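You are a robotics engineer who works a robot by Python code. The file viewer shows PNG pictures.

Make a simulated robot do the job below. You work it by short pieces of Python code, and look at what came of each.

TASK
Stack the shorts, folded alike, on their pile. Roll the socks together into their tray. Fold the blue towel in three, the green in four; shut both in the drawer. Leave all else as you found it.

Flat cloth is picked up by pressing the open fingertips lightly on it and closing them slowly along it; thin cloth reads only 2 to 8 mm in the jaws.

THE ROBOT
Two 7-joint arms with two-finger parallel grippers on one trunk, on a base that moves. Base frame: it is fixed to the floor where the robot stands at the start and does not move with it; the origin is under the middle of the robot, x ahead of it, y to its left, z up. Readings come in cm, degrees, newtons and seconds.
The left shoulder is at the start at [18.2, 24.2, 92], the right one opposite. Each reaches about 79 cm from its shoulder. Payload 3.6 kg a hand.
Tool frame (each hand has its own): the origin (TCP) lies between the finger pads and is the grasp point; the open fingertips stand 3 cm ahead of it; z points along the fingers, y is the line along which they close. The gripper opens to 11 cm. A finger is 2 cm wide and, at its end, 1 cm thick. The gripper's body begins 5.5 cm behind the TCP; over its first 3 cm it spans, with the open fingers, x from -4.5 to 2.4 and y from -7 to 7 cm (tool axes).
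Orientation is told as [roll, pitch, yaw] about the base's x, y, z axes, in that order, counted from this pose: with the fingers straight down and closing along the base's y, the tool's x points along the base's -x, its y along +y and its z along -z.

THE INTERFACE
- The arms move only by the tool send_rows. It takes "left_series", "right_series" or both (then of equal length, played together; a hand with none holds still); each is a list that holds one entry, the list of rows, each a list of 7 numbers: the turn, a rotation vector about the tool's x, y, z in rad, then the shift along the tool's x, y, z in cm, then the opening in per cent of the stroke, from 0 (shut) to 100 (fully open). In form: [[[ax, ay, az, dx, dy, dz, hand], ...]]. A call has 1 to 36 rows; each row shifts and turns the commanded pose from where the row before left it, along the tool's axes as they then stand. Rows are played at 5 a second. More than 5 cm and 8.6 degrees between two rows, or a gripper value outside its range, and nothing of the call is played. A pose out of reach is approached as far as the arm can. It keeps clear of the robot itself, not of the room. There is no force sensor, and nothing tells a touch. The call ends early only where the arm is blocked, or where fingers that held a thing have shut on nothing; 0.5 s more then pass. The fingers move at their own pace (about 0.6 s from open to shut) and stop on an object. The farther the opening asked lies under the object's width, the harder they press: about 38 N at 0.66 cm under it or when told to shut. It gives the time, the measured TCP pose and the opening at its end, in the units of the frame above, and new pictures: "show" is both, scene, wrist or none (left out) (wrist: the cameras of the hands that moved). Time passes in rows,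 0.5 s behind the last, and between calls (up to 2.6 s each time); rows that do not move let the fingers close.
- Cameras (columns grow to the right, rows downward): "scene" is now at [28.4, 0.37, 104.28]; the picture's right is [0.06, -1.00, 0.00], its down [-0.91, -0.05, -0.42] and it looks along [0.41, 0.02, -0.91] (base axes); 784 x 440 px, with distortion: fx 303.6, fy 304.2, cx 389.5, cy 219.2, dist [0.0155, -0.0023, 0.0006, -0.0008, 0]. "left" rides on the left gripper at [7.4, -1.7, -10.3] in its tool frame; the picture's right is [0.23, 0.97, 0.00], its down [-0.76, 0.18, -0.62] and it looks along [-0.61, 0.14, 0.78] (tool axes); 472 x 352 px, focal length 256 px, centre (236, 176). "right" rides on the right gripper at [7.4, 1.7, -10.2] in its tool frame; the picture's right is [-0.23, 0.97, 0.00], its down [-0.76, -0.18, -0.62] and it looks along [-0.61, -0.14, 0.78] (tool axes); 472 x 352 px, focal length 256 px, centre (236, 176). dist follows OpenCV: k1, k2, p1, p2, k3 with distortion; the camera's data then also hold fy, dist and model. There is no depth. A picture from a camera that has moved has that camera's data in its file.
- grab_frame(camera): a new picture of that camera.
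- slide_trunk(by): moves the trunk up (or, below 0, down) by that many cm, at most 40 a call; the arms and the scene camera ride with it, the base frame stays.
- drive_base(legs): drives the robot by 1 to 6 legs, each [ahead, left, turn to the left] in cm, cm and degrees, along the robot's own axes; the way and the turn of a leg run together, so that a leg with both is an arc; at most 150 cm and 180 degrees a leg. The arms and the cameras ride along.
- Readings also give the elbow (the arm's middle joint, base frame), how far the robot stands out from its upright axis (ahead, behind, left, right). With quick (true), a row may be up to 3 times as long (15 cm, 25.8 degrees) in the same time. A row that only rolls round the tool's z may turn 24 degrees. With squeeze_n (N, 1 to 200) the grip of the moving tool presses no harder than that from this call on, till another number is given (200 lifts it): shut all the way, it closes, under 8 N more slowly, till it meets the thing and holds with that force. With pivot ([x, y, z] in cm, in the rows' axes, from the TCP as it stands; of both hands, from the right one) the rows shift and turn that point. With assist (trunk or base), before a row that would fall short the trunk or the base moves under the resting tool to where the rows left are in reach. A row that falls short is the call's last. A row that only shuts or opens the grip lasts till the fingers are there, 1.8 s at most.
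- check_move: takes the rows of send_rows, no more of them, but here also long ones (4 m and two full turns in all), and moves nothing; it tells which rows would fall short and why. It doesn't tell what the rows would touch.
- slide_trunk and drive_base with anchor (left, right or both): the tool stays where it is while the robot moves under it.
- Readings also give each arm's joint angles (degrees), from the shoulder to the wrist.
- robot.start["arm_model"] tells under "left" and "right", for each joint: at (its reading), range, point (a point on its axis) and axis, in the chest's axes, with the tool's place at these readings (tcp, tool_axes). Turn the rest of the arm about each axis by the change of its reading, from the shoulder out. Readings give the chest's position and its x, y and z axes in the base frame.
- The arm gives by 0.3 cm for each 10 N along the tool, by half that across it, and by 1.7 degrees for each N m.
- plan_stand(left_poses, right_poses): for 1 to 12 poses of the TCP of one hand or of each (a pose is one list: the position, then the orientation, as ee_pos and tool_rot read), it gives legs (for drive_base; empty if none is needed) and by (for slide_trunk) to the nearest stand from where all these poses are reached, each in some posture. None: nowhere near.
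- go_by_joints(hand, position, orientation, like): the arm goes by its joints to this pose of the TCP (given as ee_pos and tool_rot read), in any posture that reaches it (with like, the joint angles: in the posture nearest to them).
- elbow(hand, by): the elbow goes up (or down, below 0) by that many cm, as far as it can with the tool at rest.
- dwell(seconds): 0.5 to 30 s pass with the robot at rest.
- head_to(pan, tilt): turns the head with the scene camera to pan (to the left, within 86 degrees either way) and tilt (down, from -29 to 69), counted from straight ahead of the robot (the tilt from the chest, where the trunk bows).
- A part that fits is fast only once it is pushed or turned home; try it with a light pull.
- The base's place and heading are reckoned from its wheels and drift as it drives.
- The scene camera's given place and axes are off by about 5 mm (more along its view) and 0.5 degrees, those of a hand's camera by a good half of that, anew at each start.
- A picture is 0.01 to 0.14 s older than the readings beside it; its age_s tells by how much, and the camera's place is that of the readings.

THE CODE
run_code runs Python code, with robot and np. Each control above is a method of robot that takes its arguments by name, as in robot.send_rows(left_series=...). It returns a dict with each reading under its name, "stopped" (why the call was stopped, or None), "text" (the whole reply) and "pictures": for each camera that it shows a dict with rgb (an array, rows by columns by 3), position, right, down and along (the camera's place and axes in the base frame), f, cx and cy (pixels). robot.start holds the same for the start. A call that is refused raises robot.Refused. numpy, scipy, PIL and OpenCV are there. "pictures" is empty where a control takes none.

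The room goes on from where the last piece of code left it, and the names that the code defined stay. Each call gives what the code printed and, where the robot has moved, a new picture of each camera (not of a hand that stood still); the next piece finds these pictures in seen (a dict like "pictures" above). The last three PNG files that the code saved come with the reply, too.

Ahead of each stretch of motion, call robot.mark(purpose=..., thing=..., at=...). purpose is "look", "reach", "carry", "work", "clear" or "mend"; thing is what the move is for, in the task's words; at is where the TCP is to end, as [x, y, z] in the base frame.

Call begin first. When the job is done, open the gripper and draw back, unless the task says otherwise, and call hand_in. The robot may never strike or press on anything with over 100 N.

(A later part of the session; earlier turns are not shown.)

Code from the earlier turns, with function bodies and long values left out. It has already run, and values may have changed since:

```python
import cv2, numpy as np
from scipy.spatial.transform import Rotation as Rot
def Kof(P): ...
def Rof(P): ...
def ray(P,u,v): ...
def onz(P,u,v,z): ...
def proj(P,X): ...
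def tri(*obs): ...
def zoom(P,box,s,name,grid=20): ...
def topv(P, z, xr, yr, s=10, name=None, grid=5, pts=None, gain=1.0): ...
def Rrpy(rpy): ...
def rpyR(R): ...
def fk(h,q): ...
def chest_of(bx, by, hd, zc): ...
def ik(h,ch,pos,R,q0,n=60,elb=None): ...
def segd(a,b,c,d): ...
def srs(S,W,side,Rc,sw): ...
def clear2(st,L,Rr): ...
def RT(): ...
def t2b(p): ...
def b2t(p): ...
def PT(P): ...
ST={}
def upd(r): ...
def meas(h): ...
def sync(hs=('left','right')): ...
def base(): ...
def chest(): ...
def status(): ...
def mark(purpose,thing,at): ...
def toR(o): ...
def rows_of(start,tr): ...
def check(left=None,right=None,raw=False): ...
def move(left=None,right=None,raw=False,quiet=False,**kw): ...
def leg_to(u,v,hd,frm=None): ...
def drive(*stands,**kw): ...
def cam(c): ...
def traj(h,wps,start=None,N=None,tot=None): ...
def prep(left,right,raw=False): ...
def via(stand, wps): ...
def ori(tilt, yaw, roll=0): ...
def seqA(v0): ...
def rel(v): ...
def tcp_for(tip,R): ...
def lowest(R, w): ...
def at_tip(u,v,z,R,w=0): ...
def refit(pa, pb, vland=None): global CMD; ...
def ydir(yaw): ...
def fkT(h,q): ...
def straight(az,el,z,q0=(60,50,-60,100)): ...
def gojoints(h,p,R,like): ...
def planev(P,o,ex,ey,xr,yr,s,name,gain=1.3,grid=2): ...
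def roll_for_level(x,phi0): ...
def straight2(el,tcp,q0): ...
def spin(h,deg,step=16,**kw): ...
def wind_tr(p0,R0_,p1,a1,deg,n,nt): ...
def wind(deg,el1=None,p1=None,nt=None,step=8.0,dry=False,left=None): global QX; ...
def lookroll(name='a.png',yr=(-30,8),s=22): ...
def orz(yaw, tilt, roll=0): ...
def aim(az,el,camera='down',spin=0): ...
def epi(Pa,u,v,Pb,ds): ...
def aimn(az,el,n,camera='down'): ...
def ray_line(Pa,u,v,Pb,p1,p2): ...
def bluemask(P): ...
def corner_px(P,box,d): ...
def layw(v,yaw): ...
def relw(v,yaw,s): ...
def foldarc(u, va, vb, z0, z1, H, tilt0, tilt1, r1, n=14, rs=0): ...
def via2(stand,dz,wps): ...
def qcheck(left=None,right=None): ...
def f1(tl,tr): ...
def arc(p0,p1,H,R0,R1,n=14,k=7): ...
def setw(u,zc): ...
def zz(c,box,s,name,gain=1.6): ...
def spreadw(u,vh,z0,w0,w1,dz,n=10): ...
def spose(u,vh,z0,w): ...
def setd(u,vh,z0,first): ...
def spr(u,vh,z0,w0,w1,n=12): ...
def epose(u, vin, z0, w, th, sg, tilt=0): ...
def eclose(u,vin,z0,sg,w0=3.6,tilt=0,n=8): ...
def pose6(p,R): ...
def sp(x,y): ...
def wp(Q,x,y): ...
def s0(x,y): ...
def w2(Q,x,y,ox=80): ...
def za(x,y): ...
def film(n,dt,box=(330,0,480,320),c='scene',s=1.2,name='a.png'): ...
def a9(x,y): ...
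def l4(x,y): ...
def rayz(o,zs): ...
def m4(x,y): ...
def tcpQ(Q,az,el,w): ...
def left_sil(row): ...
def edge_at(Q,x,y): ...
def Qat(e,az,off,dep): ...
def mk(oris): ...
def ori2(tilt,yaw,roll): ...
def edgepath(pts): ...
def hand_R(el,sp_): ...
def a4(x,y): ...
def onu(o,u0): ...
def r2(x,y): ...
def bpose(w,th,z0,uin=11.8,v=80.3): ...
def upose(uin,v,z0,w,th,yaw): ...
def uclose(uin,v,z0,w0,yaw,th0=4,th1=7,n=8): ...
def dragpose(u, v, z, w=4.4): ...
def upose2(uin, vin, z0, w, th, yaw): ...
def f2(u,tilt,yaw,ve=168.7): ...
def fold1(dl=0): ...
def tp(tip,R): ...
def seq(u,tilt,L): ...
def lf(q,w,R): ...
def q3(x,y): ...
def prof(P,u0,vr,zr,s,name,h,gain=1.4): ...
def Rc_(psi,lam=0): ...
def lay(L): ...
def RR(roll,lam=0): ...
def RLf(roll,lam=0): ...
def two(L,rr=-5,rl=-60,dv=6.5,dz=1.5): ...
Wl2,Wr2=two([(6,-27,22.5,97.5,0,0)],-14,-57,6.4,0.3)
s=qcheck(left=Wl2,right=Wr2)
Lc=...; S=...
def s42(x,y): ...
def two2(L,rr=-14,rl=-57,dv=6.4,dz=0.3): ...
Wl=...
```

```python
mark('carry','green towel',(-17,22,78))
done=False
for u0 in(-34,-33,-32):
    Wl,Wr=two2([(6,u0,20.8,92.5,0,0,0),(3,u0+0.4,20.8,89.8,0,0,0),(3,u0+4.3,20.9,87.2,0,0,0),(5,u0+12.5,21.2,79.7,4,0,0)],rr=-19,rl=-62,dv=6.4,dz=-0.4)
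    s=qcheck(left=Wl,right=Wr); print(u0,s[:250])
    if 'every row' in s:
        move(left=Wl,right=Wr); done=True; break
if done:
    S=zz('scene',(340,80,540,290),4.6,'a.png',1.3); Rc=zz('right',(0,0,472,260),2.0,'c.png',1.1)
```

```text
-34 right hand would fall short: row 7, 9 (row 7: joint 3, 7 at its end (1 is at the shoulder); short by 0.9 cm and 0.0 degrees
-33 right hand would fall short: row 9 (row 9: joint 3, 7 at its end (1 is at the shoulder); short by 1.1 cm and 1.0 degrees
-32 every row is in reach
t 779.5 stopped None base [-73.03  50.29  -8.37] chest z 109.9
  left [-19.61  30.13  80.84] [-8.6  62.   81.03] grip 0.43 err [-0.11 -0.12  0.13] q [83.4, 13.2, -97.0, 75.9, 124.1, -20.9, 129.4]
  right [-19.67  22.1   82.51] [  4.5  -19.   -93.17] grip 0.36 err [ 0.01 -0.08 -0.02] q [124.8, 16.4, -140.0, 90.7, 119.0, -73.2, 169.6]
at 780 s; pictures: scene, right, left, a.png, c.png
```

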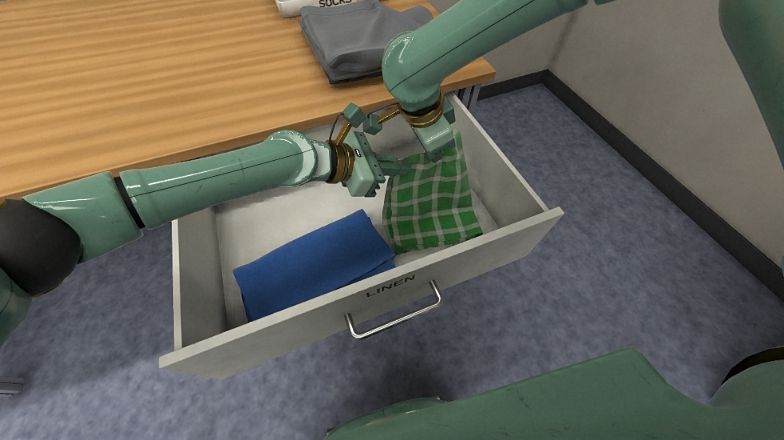

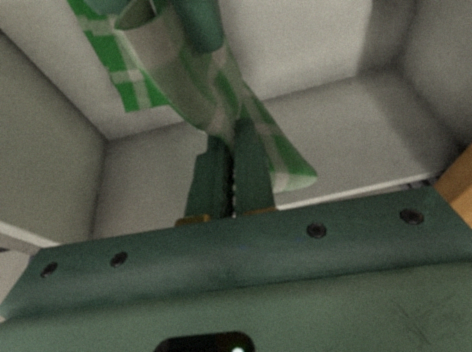

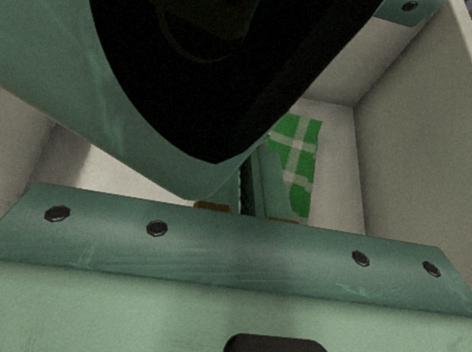

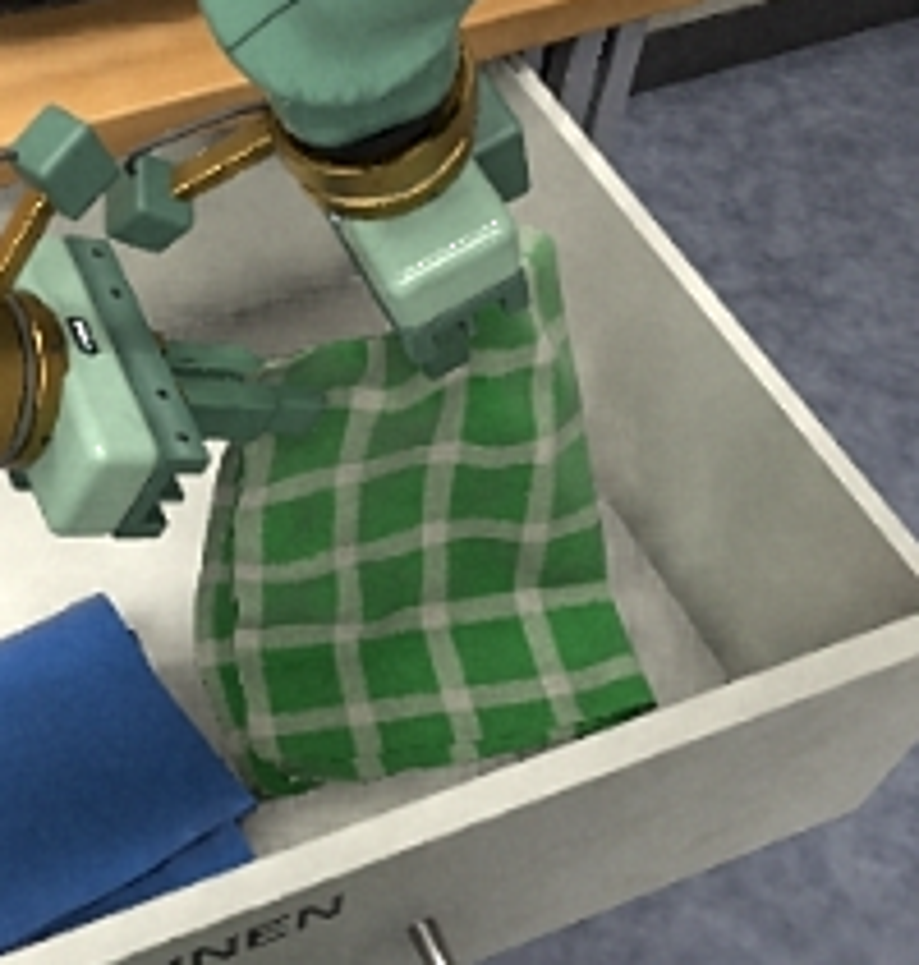

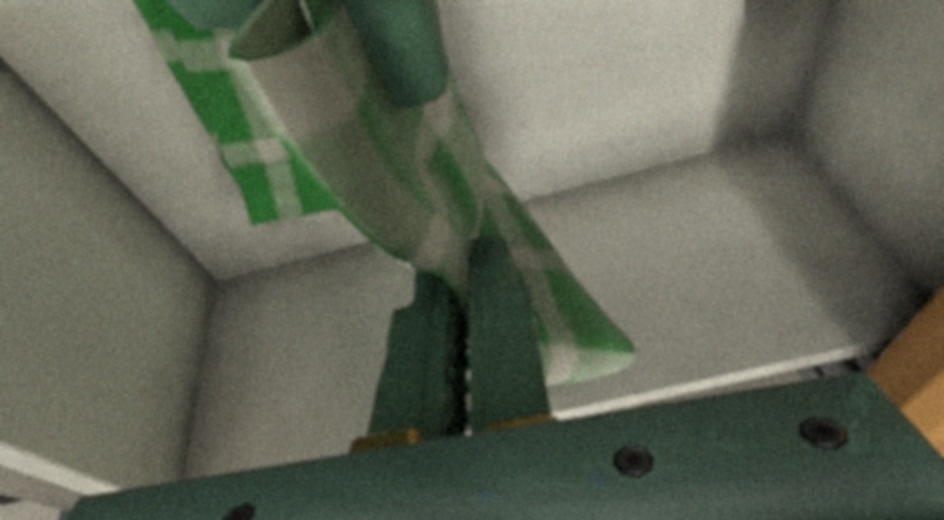

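```python
topv(S,65.1,(-40,2),(4,42),s=24,name='c.png',grid=5,gain=1.4)
print('R cam corner',onz(Rc,126,111.5,65.3),onz(Rc,110,72,65.3),'wall corners',onz(Rc,107,140,64.7),onz(Rc,397,68,64.7),'table edge',onz(Rc,438,188,80))
print('L cam corner',onz(Lc,322,121,65.3),onz(Lc,307,220,65.3),'wall',onz(Lc,354,107,64.7))
print('table edge scene',onz(S,494,71,82.2),onz(S,340,121,82.2),onz(S,250,138,82.2))
```

```text
R cam corner [-32.4   14.64  65.3 ] [-30.91  19.58  65.3 ] wall corners [-37.73  10.9   64.7 ] [ 0.03  8.56 64.7 ] table edge [-2.84  6.57 80.  ]
L cam corner [-51.02   4.14  65.3 ] [-47.55  26.71  65.3 ] wall [-59.67  -1.87  64.7 ]
table edge scene [-4.25 -1.88 82.2 ] [-6.2  35.55 82.2 ] [-4.02 52.73 82.2 ]
at 780 s; pictures: c.png
```

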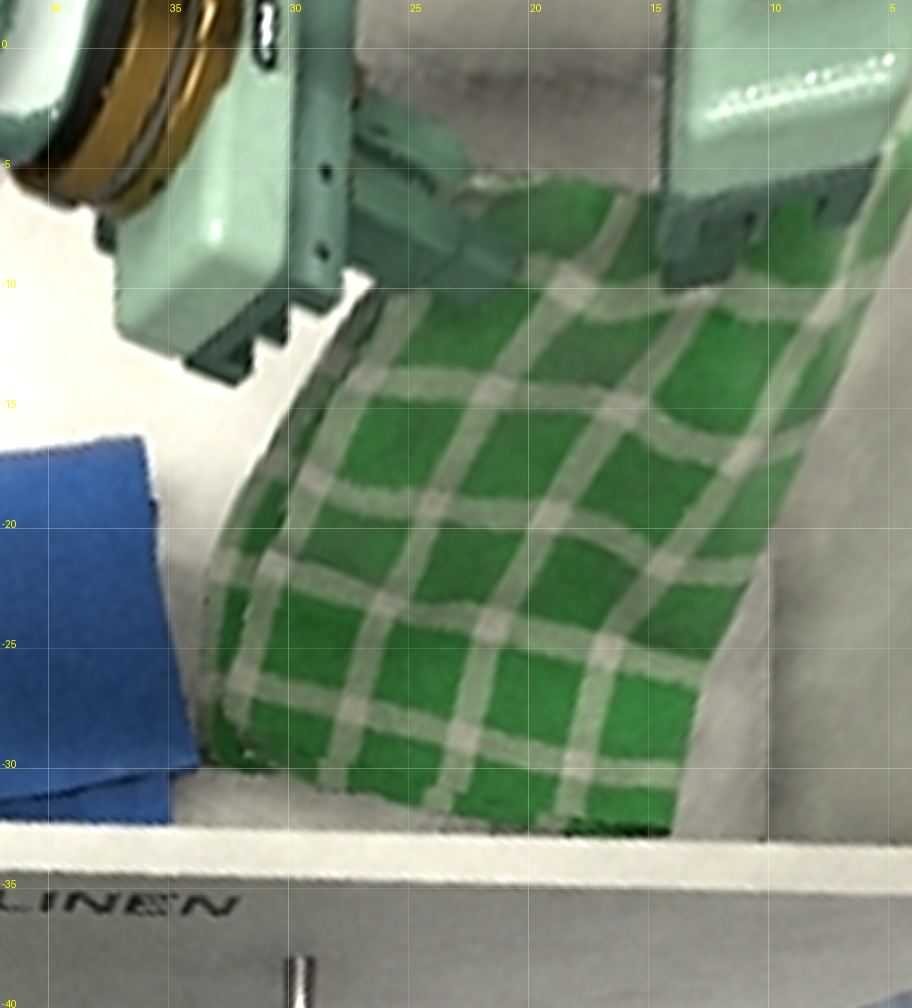

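```python
mark('carry','green towel',(-9,22,69.6))
Wl,Wr=two2([(5,-12.6,21.3,73.0,12,-1,0)],rr=-19,rl=-61,dv=6.4,dz=-0.3)
pl,Rl_=Wl[-1][1],Wl[-1][2]
Wl+=[(3,pl-1.0*Rl_[:,2],Rl_,35),(3,pl-6*Rl_[:,2]+[-1,1,1],Rl_,35),(5,pl+[-7,20,14],RLf(-55,8),35)]
Wr+=[(6,None,None,0),(5,tp((-8.4,21.0,67.6),Rc_(-94,22)),Rc_(-94,22),0)]
s=qcheck(left=Wl,right=Wr); print(s[:300])
if 'every row' in s:
    move(left=Wl,right=Wr)
    S=zz('scene',(340,80,540,290),4.6,'a.png',1.3); Rc=zz('right',(0,0,472,260),2.0,'b.png',1.1); Lc=cam('left')
    topv(S,65.1,(-40,2),(4,42),s=24,name='c.png',grid=5,gain=1.4)
```

```text
every row is in reach
t 783.5 stopped None base [-73.03  50.28  -8.37] chest z 109.91
  left [-19.7   50.23  88.04] [-14.3   54.5   76.83] grip 3.82 err [-0.09 -0.1  -0.09] q [95.0, 49.1, -98.6, 107.6, 120.8, -31.0, 137.6]
  right [-9.27 21.76 70.23] [  23.    -15.3  -100.47] grip 0.36 err [ 0.14 -0.16 -0.04] q [95.3, 12.8, -124.6, 58.8, 86.0, -63.2, 170.7]
at 784 s; pictures: scene, right, left, a.png, b.png, c.png
```

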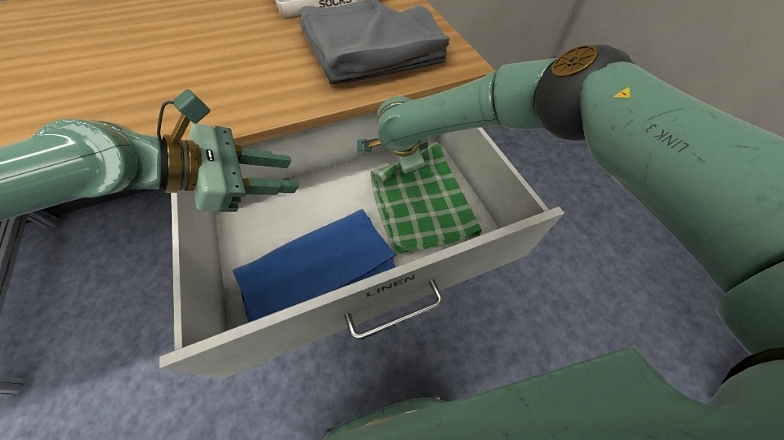

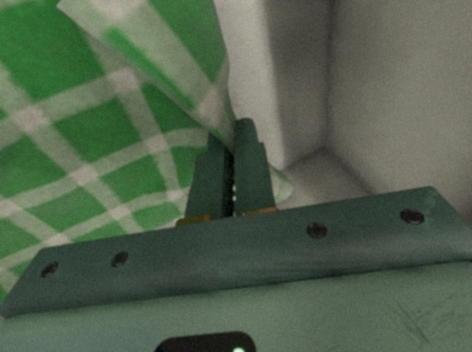

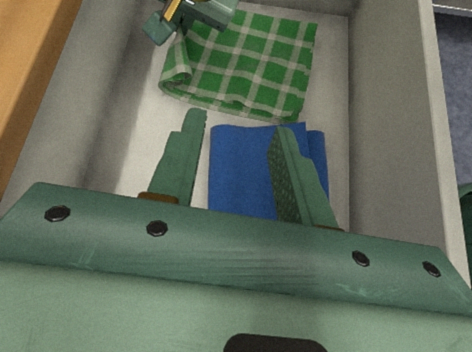

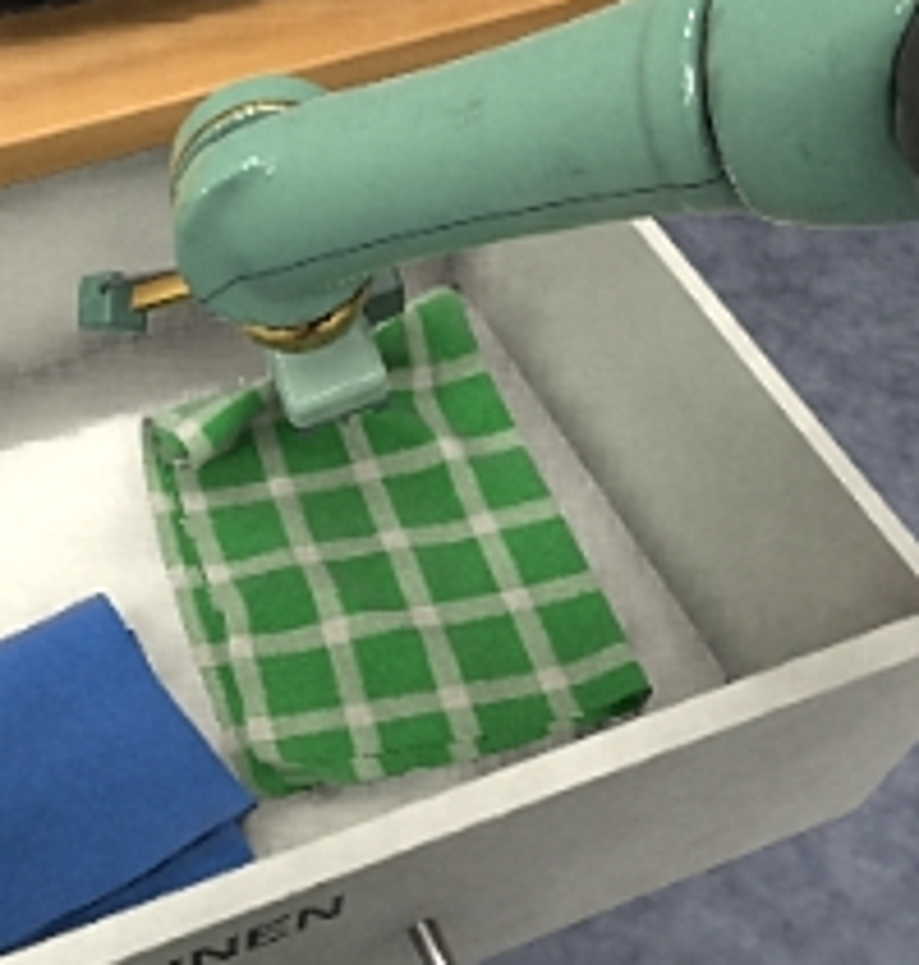

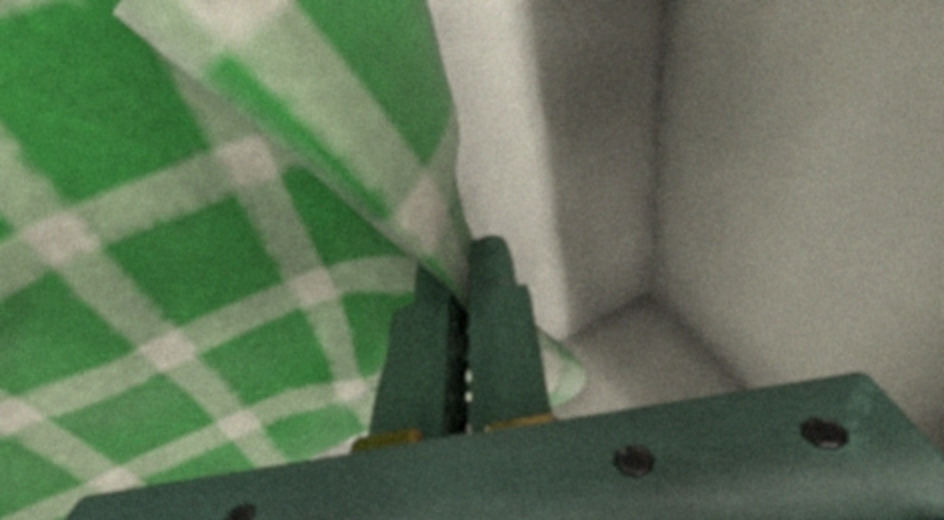

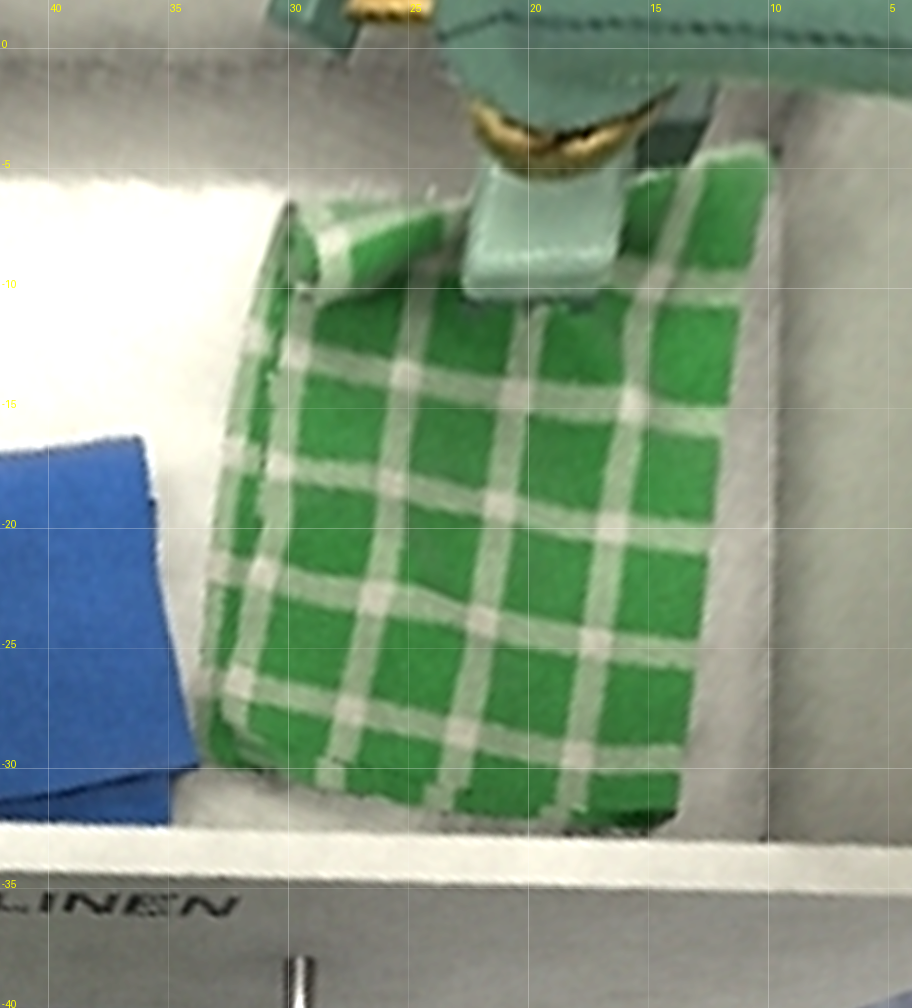

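```python
mark('clear','green towel',(-18,28,88))
def lay3(L): return [(n,tp((u,v,z),Rc_(-92,l)),Rc_(-92,l),g) for n,u,v,z,l,g in L]
Wr=lay3([(3,-7.4,21.3,67.5,26,20),(3,-5.9,24,67.7,33,20),(3,-4.8,27,68.1,38,20),(3,-6.3,27.5,72.5,38,22),(5,-17,27,86,25,25)])
s=qcheck(right=Wr); print(s[:300])
if 'every row' in s:
    move(right=Wr)
    S=zz('scene',(340,80,540,290),4.6,'a.png',1.3); Lc=zz('left',(100,0,380,210),3.7,'b.png',1.3)
    topv(S,65.1,(-40,2),(4,42),s=24,name='c.png',grid=5,gain=1.4)
```

```text
every row is in reach
t 787.7 stopped None base [-73.03  50.28  -8.37] chest z 109.94
  left [-19.68  50.18  88.06] [-14.3   54.5   76.73] grip 3.82 err [-0.07 -0.15 -0.07] q [94.9, 49.0, -98.5, 107.4, 121.1, -31.2, 137.4]
  right [-18.11  27.79  88.45] [ 26.5  -15.5  -99.67] grip 2.74 err [ 0.07 -0.14 -0.15] q [46.3, -11.7, -17.2, 103.8, 39.6, -154.1, 157.7]
at 788 s; pictures: scene, right, a.png, b.png, c.png
```

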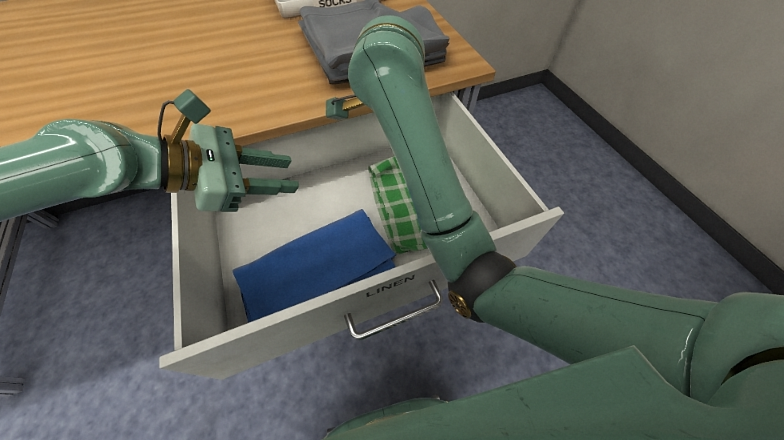

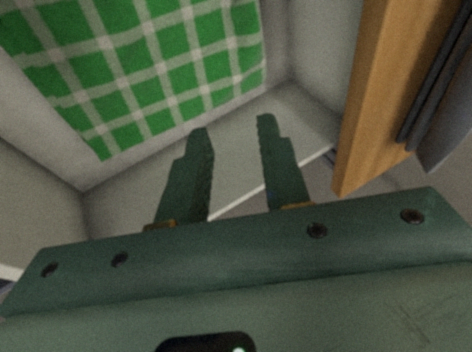

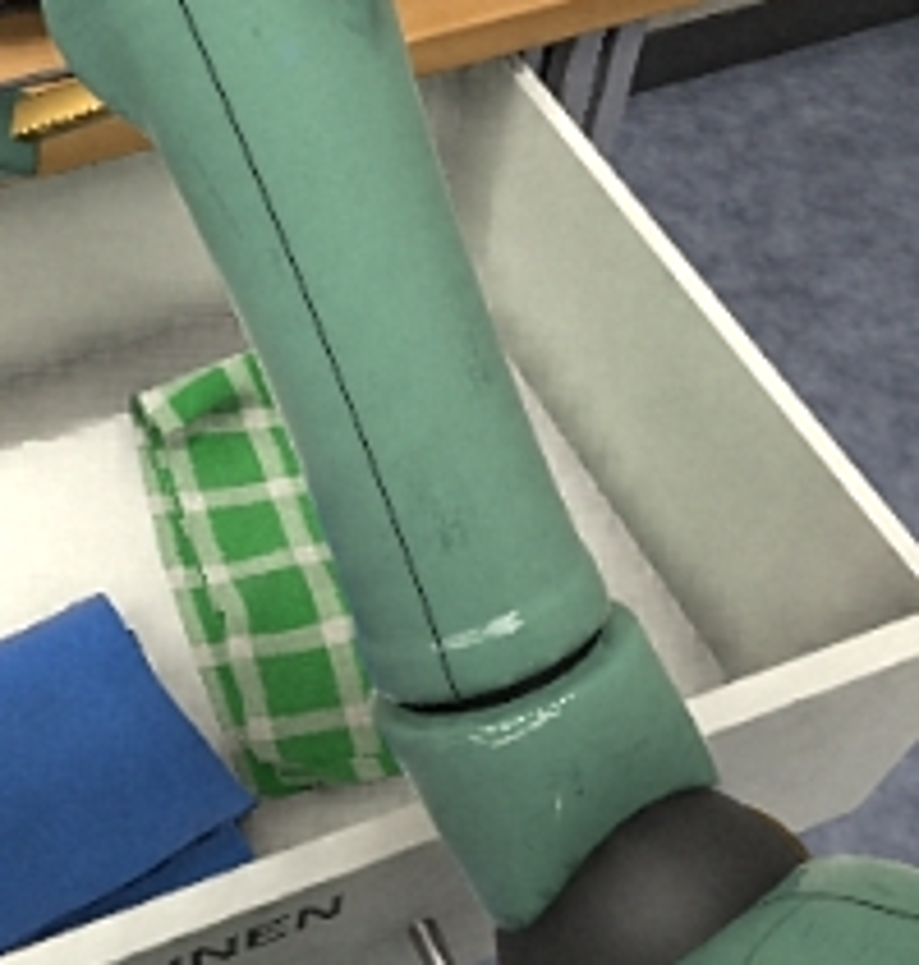

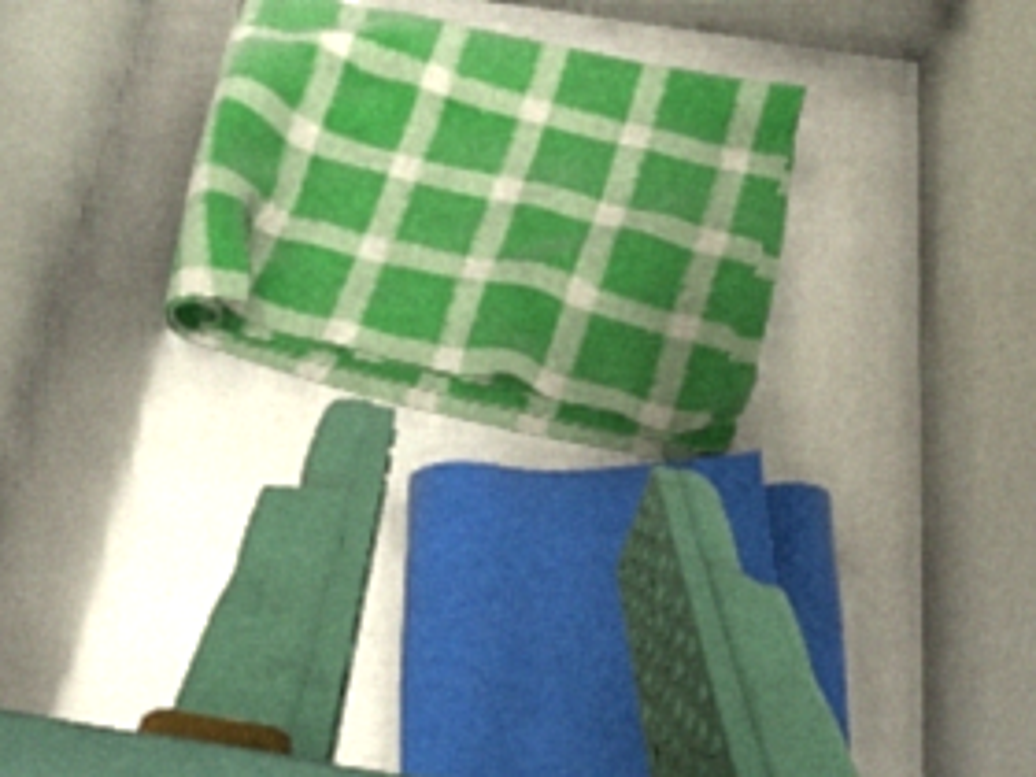

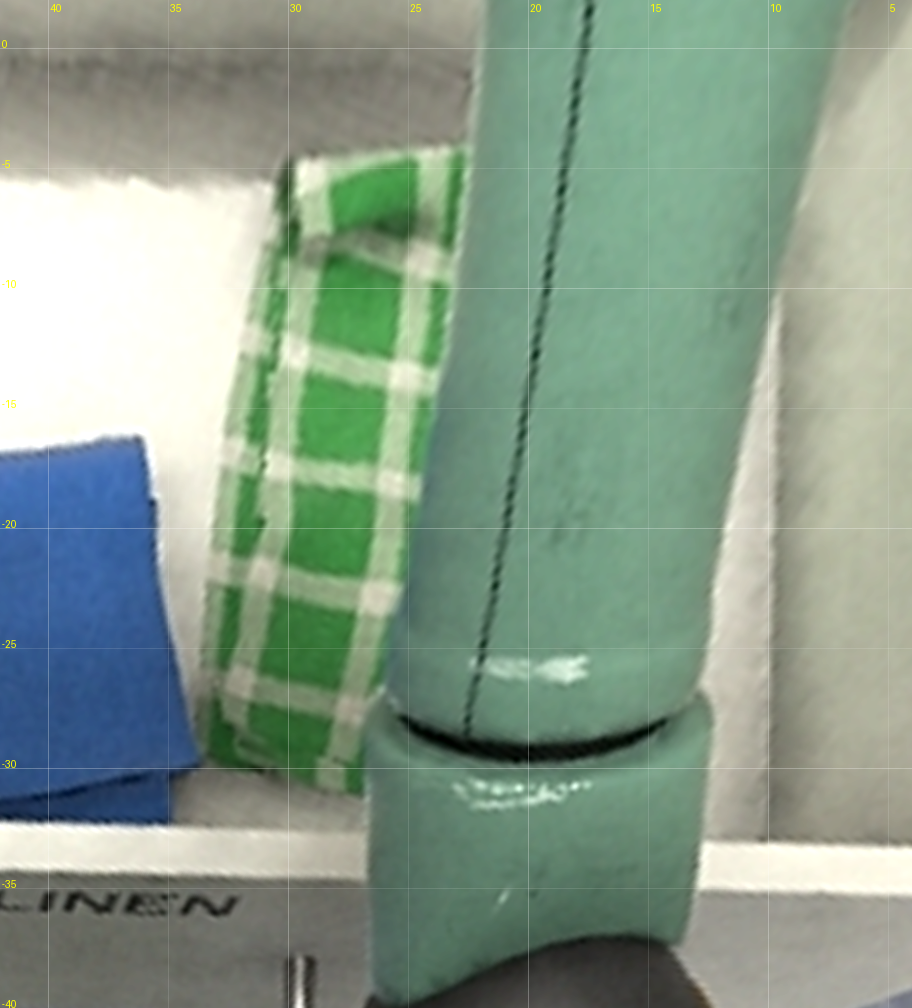

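```python
print('elbows',b2t(ST['right_elbow']),b2t(ST['left_elbow']))
print('front panel',onz(S,564,212,79.3),onz(S,160,358,79.3))
topv(Lc,65.1,(-40,2),(4,42),s=24,name='c.png',grid=5,gain=1.3)
print('roll top',tri((S,340+150/4.6,80+402/4.6),(Lc,*q3(192,290))), 'roll inner',tri((S,340+165/4.6,80+432/4.6),(Lc,*q3(247,298))))
zz(Lc,(135,40,205,110),13,'b.png',1.3);
```

```text
elbows [-46.72  29.29  85.39] [-33.82  90.8  105.59]
front panel [-40.09   6.67  79.3 ] [-37.19  71.12  79.3 ]
roll top (array([-5.39, 29.1 , 64.98]), [0.08401520674222515, 0.0840152067422262]) roll inner (array([-7.76, 29.17, 65.01]), [0.05346493810832708, 0.053464938108332326])
at 788 s; pictures: c.png, b.png
```

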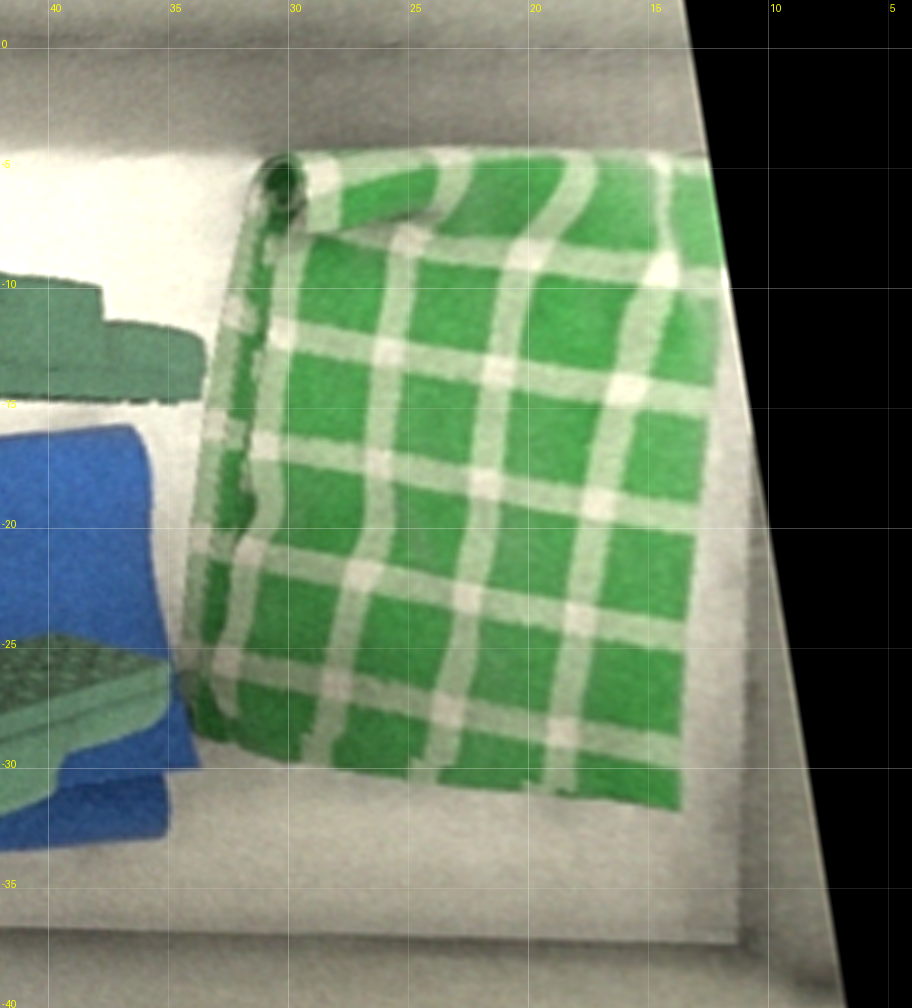

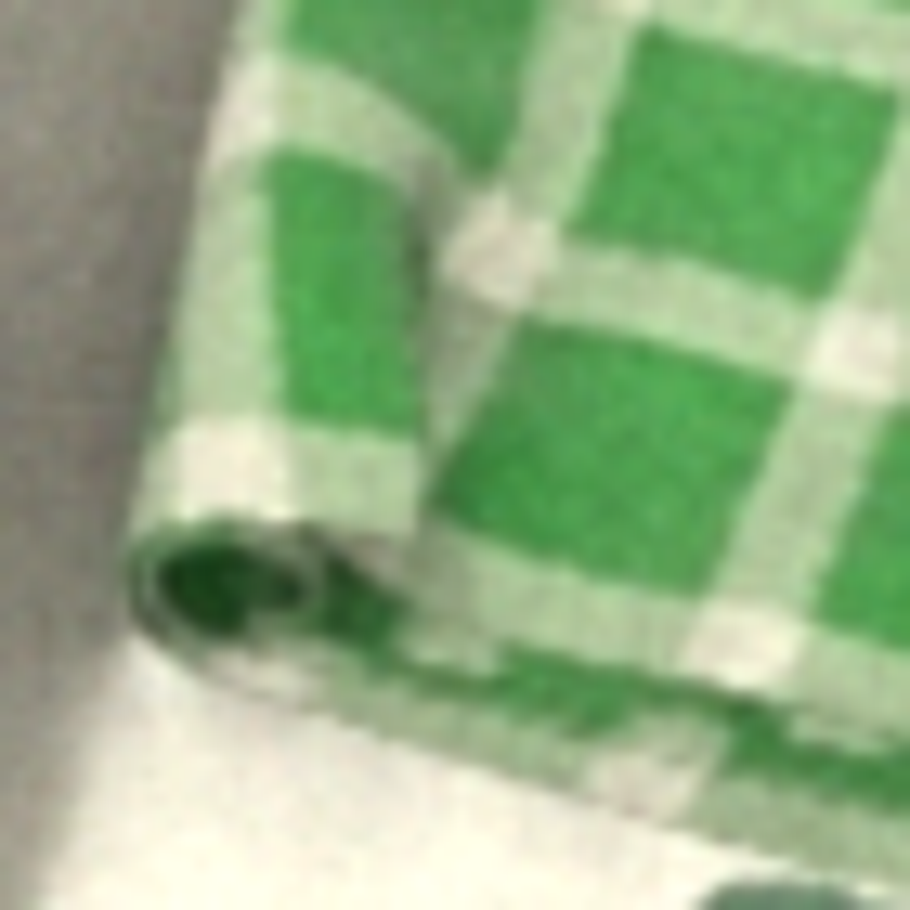

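```python
RS=ori(30,-2,0)
mark('mend','green towel',tp((-11,27.3,66.4),RS))
Wr=[(12,tp((-14,27.3,88),RS),RS,0)]
Wl=[(12,(-27,72,99),ori2(10,60,-40),30)]
s=qcheck(left=Wl,right=Wr); print(s[:300])
if 'every row' in s:
    move(left=Wl,right=Wr); print('elbows',b2t(ST['right_elbow']),b2t(ST['left_elbow']))
```

```text
every row is in reach
t 790.6 stopped None base [-73.03  50.28  -8.37] chest z 109.92
  left [-27.04  72.01  98.89] [-32.3   27.7   48.03] grip 3.53 err [-0.04  0.01 -0.11] q [109.4, 89.5, -88.0, 127.4, 138.2, -72.0, 117.8]
  right [-15.48  27.2   90.54] [  0.8  -30.2   -1.97] grip 0.0 err [ 0.02 -0.1  -0.06] q [56.7, 13.1, -28.0, 104.9, 74.1, -137.2, 79.5]
elbows [-44.47  15.88  88.81] [-51.51 103.05 109.91]
at 791 s; pictures: scene, right, left
```

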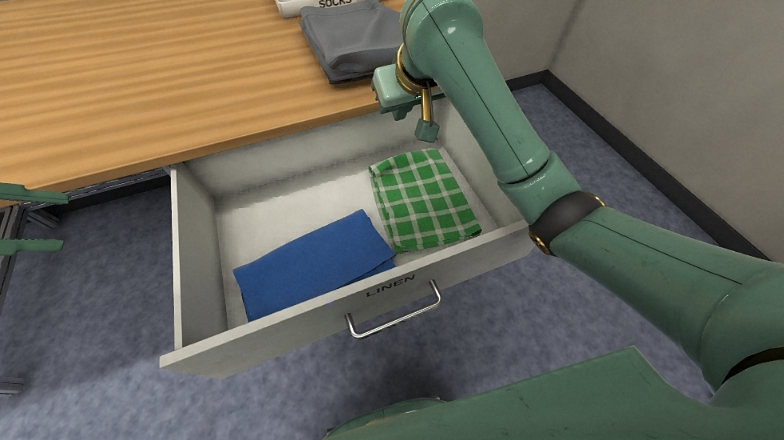

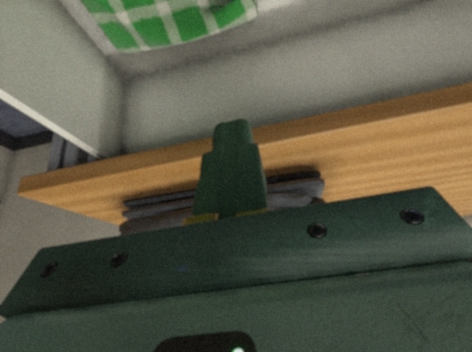

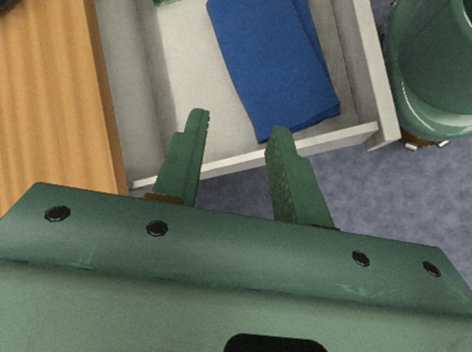

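```python
r=upd(robot.elbow(hand='right',by=30)); print(r['stopped']); status(); print('elbow',b2t(ST['right_elbow']))
def st3(L): return [(n,tp((u,v,z),ori(l,-2,0)),ori(l,-2,0),g) for n,u,v,z,l,g in L]
Wr=st3([(7,-11.5,27.6,68.5,30,0),(2,-10.3,27.6,66.7,30,0),(3,-7.3,27.6,66.7,30,0),(3,-4.3,27.4,67.0,32,0),(2,-5.5,27.4,70,34,0)])
print(qcheck(right=Wr)[:300])
```

```text
None
t 793.0 stopped None base [-73.03  50.28  -8.37] chest z 109.86
  left [-27.12  71.91  98.96] [-32.2   27.8   48.13] grip 3.53 err [-0.12 -0.09 -0.04] q [109.6, 89.5, -87.9, 127.5, 138.3, -72.2, 118.2]
  right [-15.44  27.2   90.51] [  1.   -30.1   -2.37] grip 0.0 err [ 0.06 -0.1  -0.09] q [126.8, 31.0, -124.9, 104.7, 88.5, -59.7, 91.7]
elbow [-42.15   7.13 118.78]
every row is in reach
at 793 s; pictures: scene
```

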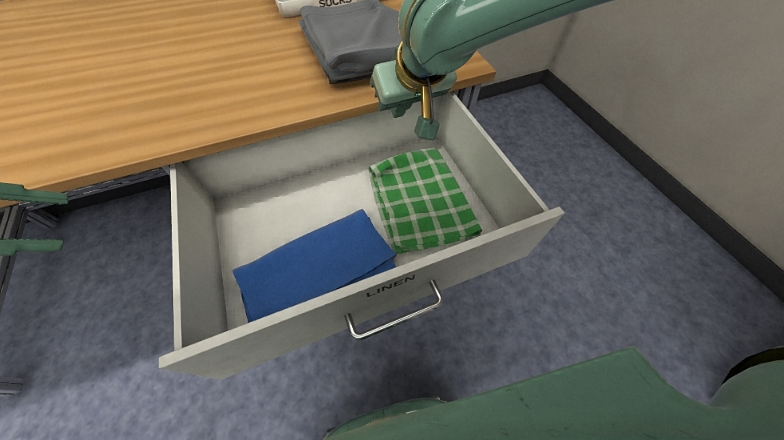

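```python
Wr=st3([(7,-11.5,27.8,68.5,30,0),(2,-10.3,27.8,66.7,30,0),(3,-7.3,27.8,66.6,30,0),(3,-4.4,27.5,66.9,32,0)])
s=qcheck(right=Wr); print(s[:200])
if 'every row' in s:
    move(right=Wr); print('elbow',b2t(ST['right_elbow']))
    Rc=zz('right',(60,0,420,260),2.8,'b.png',1.5)
```

```text
every row is in reach
t 796.5 stopped None base [-73.03  50.29  -8.37] chest z 109.87
  left [-27.09  71.96  98.93] [-32.2   27.8   48.13] grip 3.53 err [-0.09 -0.04 -0.07] q [109.6, 89.5, -88.0, 127.5, 138.3, -72.2, 118.1]
  right [-5.9  27.37 69.4 ] [  1.   -32.    -2.37] grip 0.0 err [ 0.09 -0.13 -0.04] q [91.9, 13.0, -121.6, 56.5, 75.1, -38.6, 72.9]
elbow [-37.18  15.91 101.6 ]
at 797 s; pictures: scene, right, b.png
```

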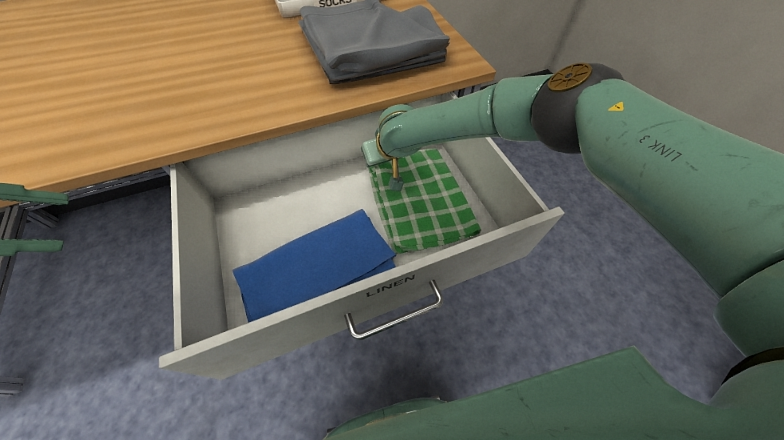

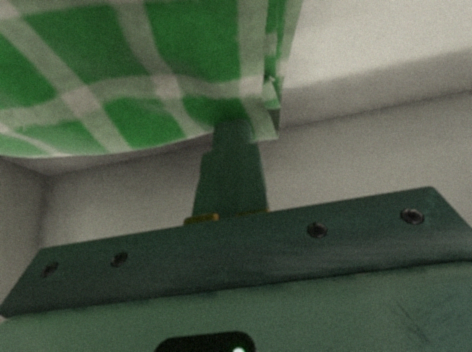

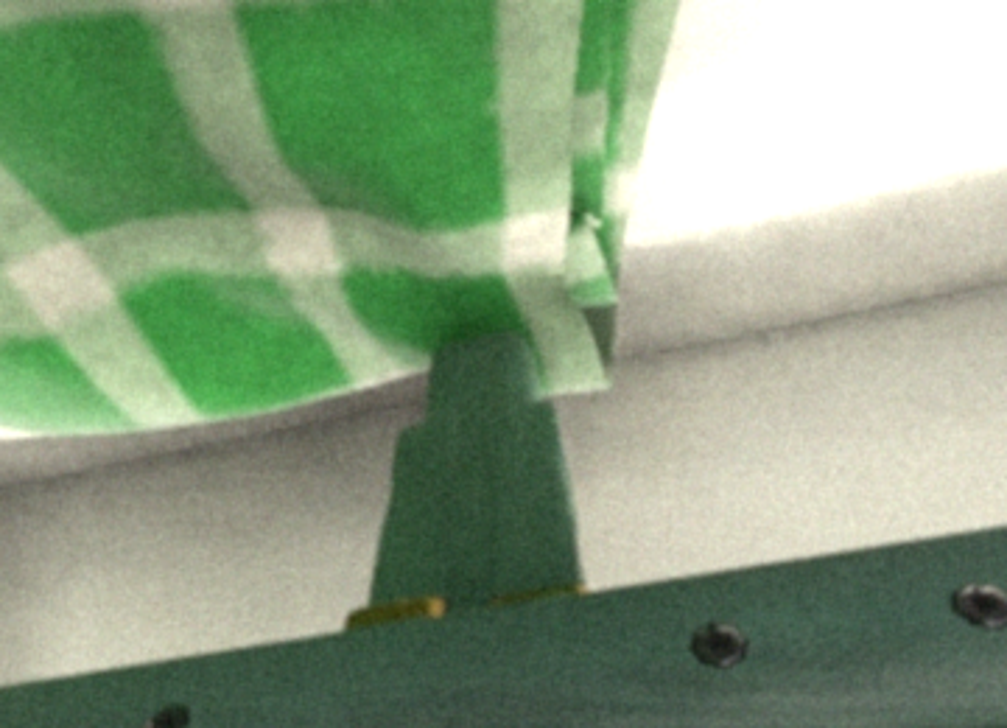

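```python
mark('clear','green towel',(-27,20,92))
Wr=st3([(2,-3.8,27.5,66.6,33,0),(3,-5.2,27.5,70.5,34,0)])+[(9,(-25,19,92),ori(38,35,0),20)]
s=qcheck(right=Wr); print(s[:200])
if 'every row' in s:
    move(right=Wr); print('elbow',b2t(ST['right_elbow']))
    S=zz('scene',(200,80,560,350),3,'a.png',1.3)
    topv(S,65.1,(-40,2),(4,72),s=16,name='c.png',grid=5,gain=1.3)
```

```text
every row is in reach
t 800.2 stopped None base [-73.03  50.29  -8.37] chest z 109.92
  left [-27.12  71.94  98.95] [-32.2   27.8   48.13] grip 3.53 err [-0.12 -0.06 -0.05] q [109.5, 89.5, -88.0, 127.5, 138.2, -72.1, 118.0]
  right [-25.01  18.97  91.9 ] [-24.6  -30.4   41.73] grip 2.3 err [-0.01 -0.03 -0.1 ] q [126.4, 60.6, -121.8, 131.4, 70.7, -69.1, 59.5]
elbow [-53.47  -3.2  114.81]
at 800 s; pictures: scene, right, a.png, c.png
```

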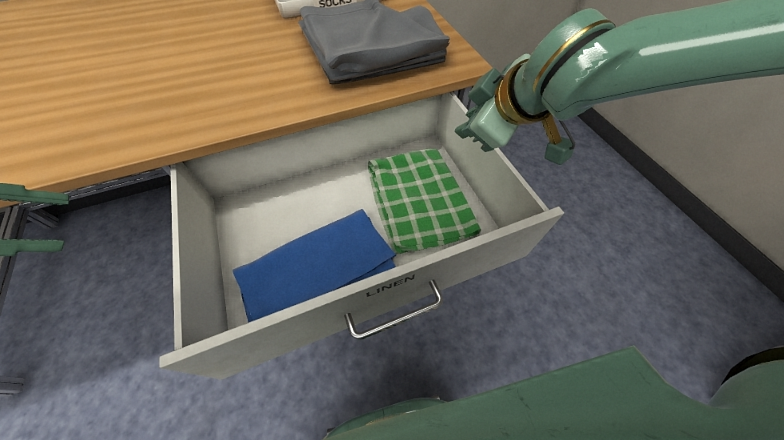

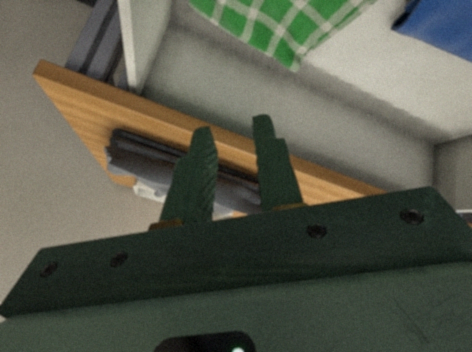

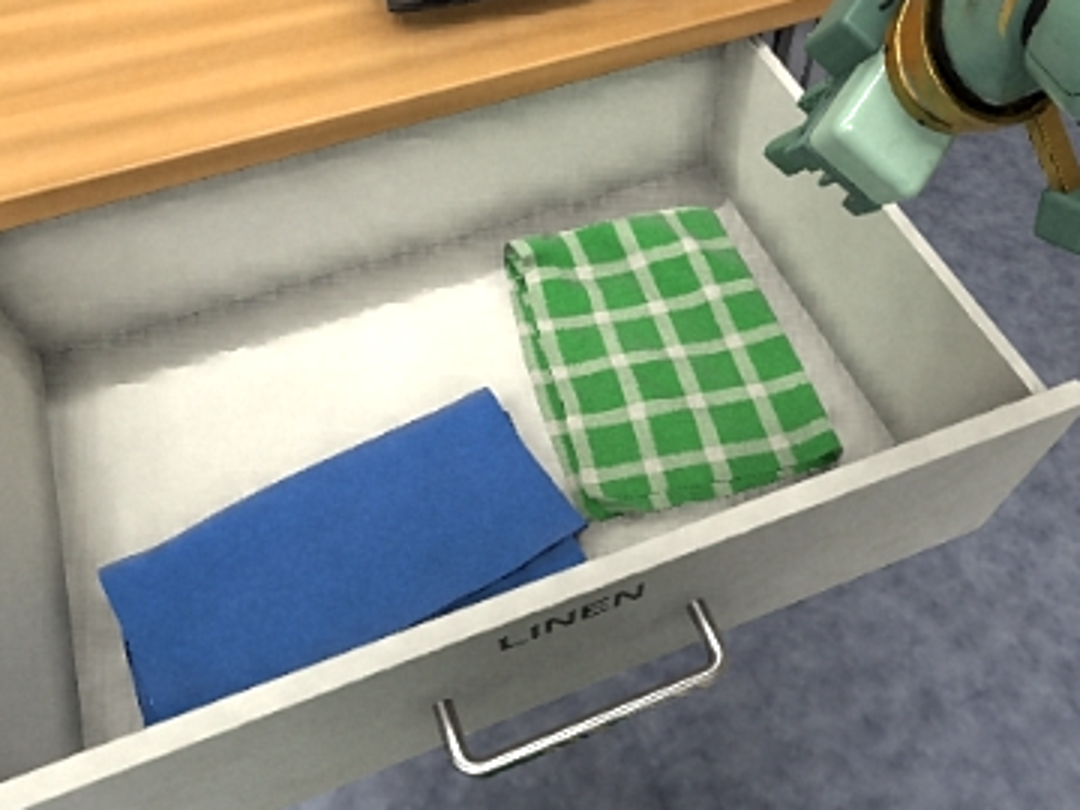

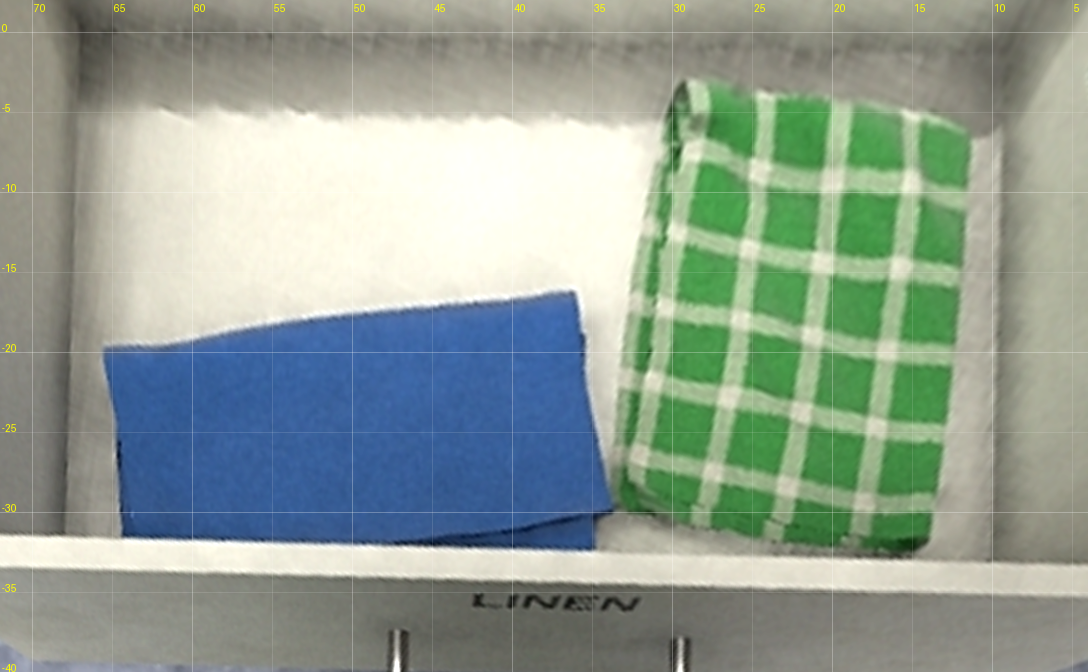

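```python
def s3(x,y): return (200+x/3,80+y/3)
for nm,px in(('barL',(490,767)),('barR',(700,678)),('rootL',(443,706)),('rootR',(695,603))): print(nm,onz(S,*s3(*px),71.3))
print('panel outer top',onz(S,164,365,79.3),onz(S,564,212,79.3))
RH=Rot.from_euler('z',-1.5,degrees=True).as_matrix()@ori(78,90)
hb=np.array([-44.0,39.3,71.3]); dd=np.array([np.cos(np.radians(1.5)),-np.sin(np.radians(1.5)),0])
for st in[(-84,58,-1.5),(-84,62,-1.5),(-87,58,-1.5),(-80,62,-1.5)]:
    W=[(7,hb+[-4,-2,14],ori(62,70),40),(6,hb-6*dd+[0,0,1],RH,45),(3,hb-0.7*dd,RH,45),(9,hb+35.3*dd,RH,0)]
    print(st,qcheck(right=via(st,W))[:250])
```

```text
barL [-43.66  45.65  71.3 ]
barR [-43.93  32.97  71.3 ]
rootL [-39.59  46.92  71.3 ]
rootR [-39.86  31.16  71.3 ]
panel outer top [-38.33  70.67  79.3 ] [-40.11   6.68  79.3 ]
(-84, 58, -1.5) right hand would fall short: row 2, 3, 4, 5, 6, 7, 8, 9, 10, 11, 12, 13, 14, 29 (row 2: joint 4 at its end (1 is at the shoulder); short by 0.6 cm and 1.0 degrees
(-84, 62, -1.5) right hand would fall short: row 2, 3, 4, 5, 6, 7, 8, 9, 10, 11, 12, 13, 14, 15, 29 (row 2: joint 4 at its end (1 is at the shoulder); short by 0.6 cm and 1.0 degrees
(-87, 58, -1.5) right hand would fall short: row 3, 4, 5, 6, 7, 8, 9, 10, 11, 12, 29 (row 3: joint 4 at its end (1 is at the shoulder); short by 1.8 cm and 4.0 degrees
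(-80, 62, -1.5) right hand would fall short: row 2, 3, 4, 5, 6, 7, 8, 9, 10, 11, 12, 13, 14, 15, 29 (row 2: joint 4 at its end (1 is at the shoulder); short by 1.8 cm and 3.0 degrees
at 800 s; pictures: scene
```

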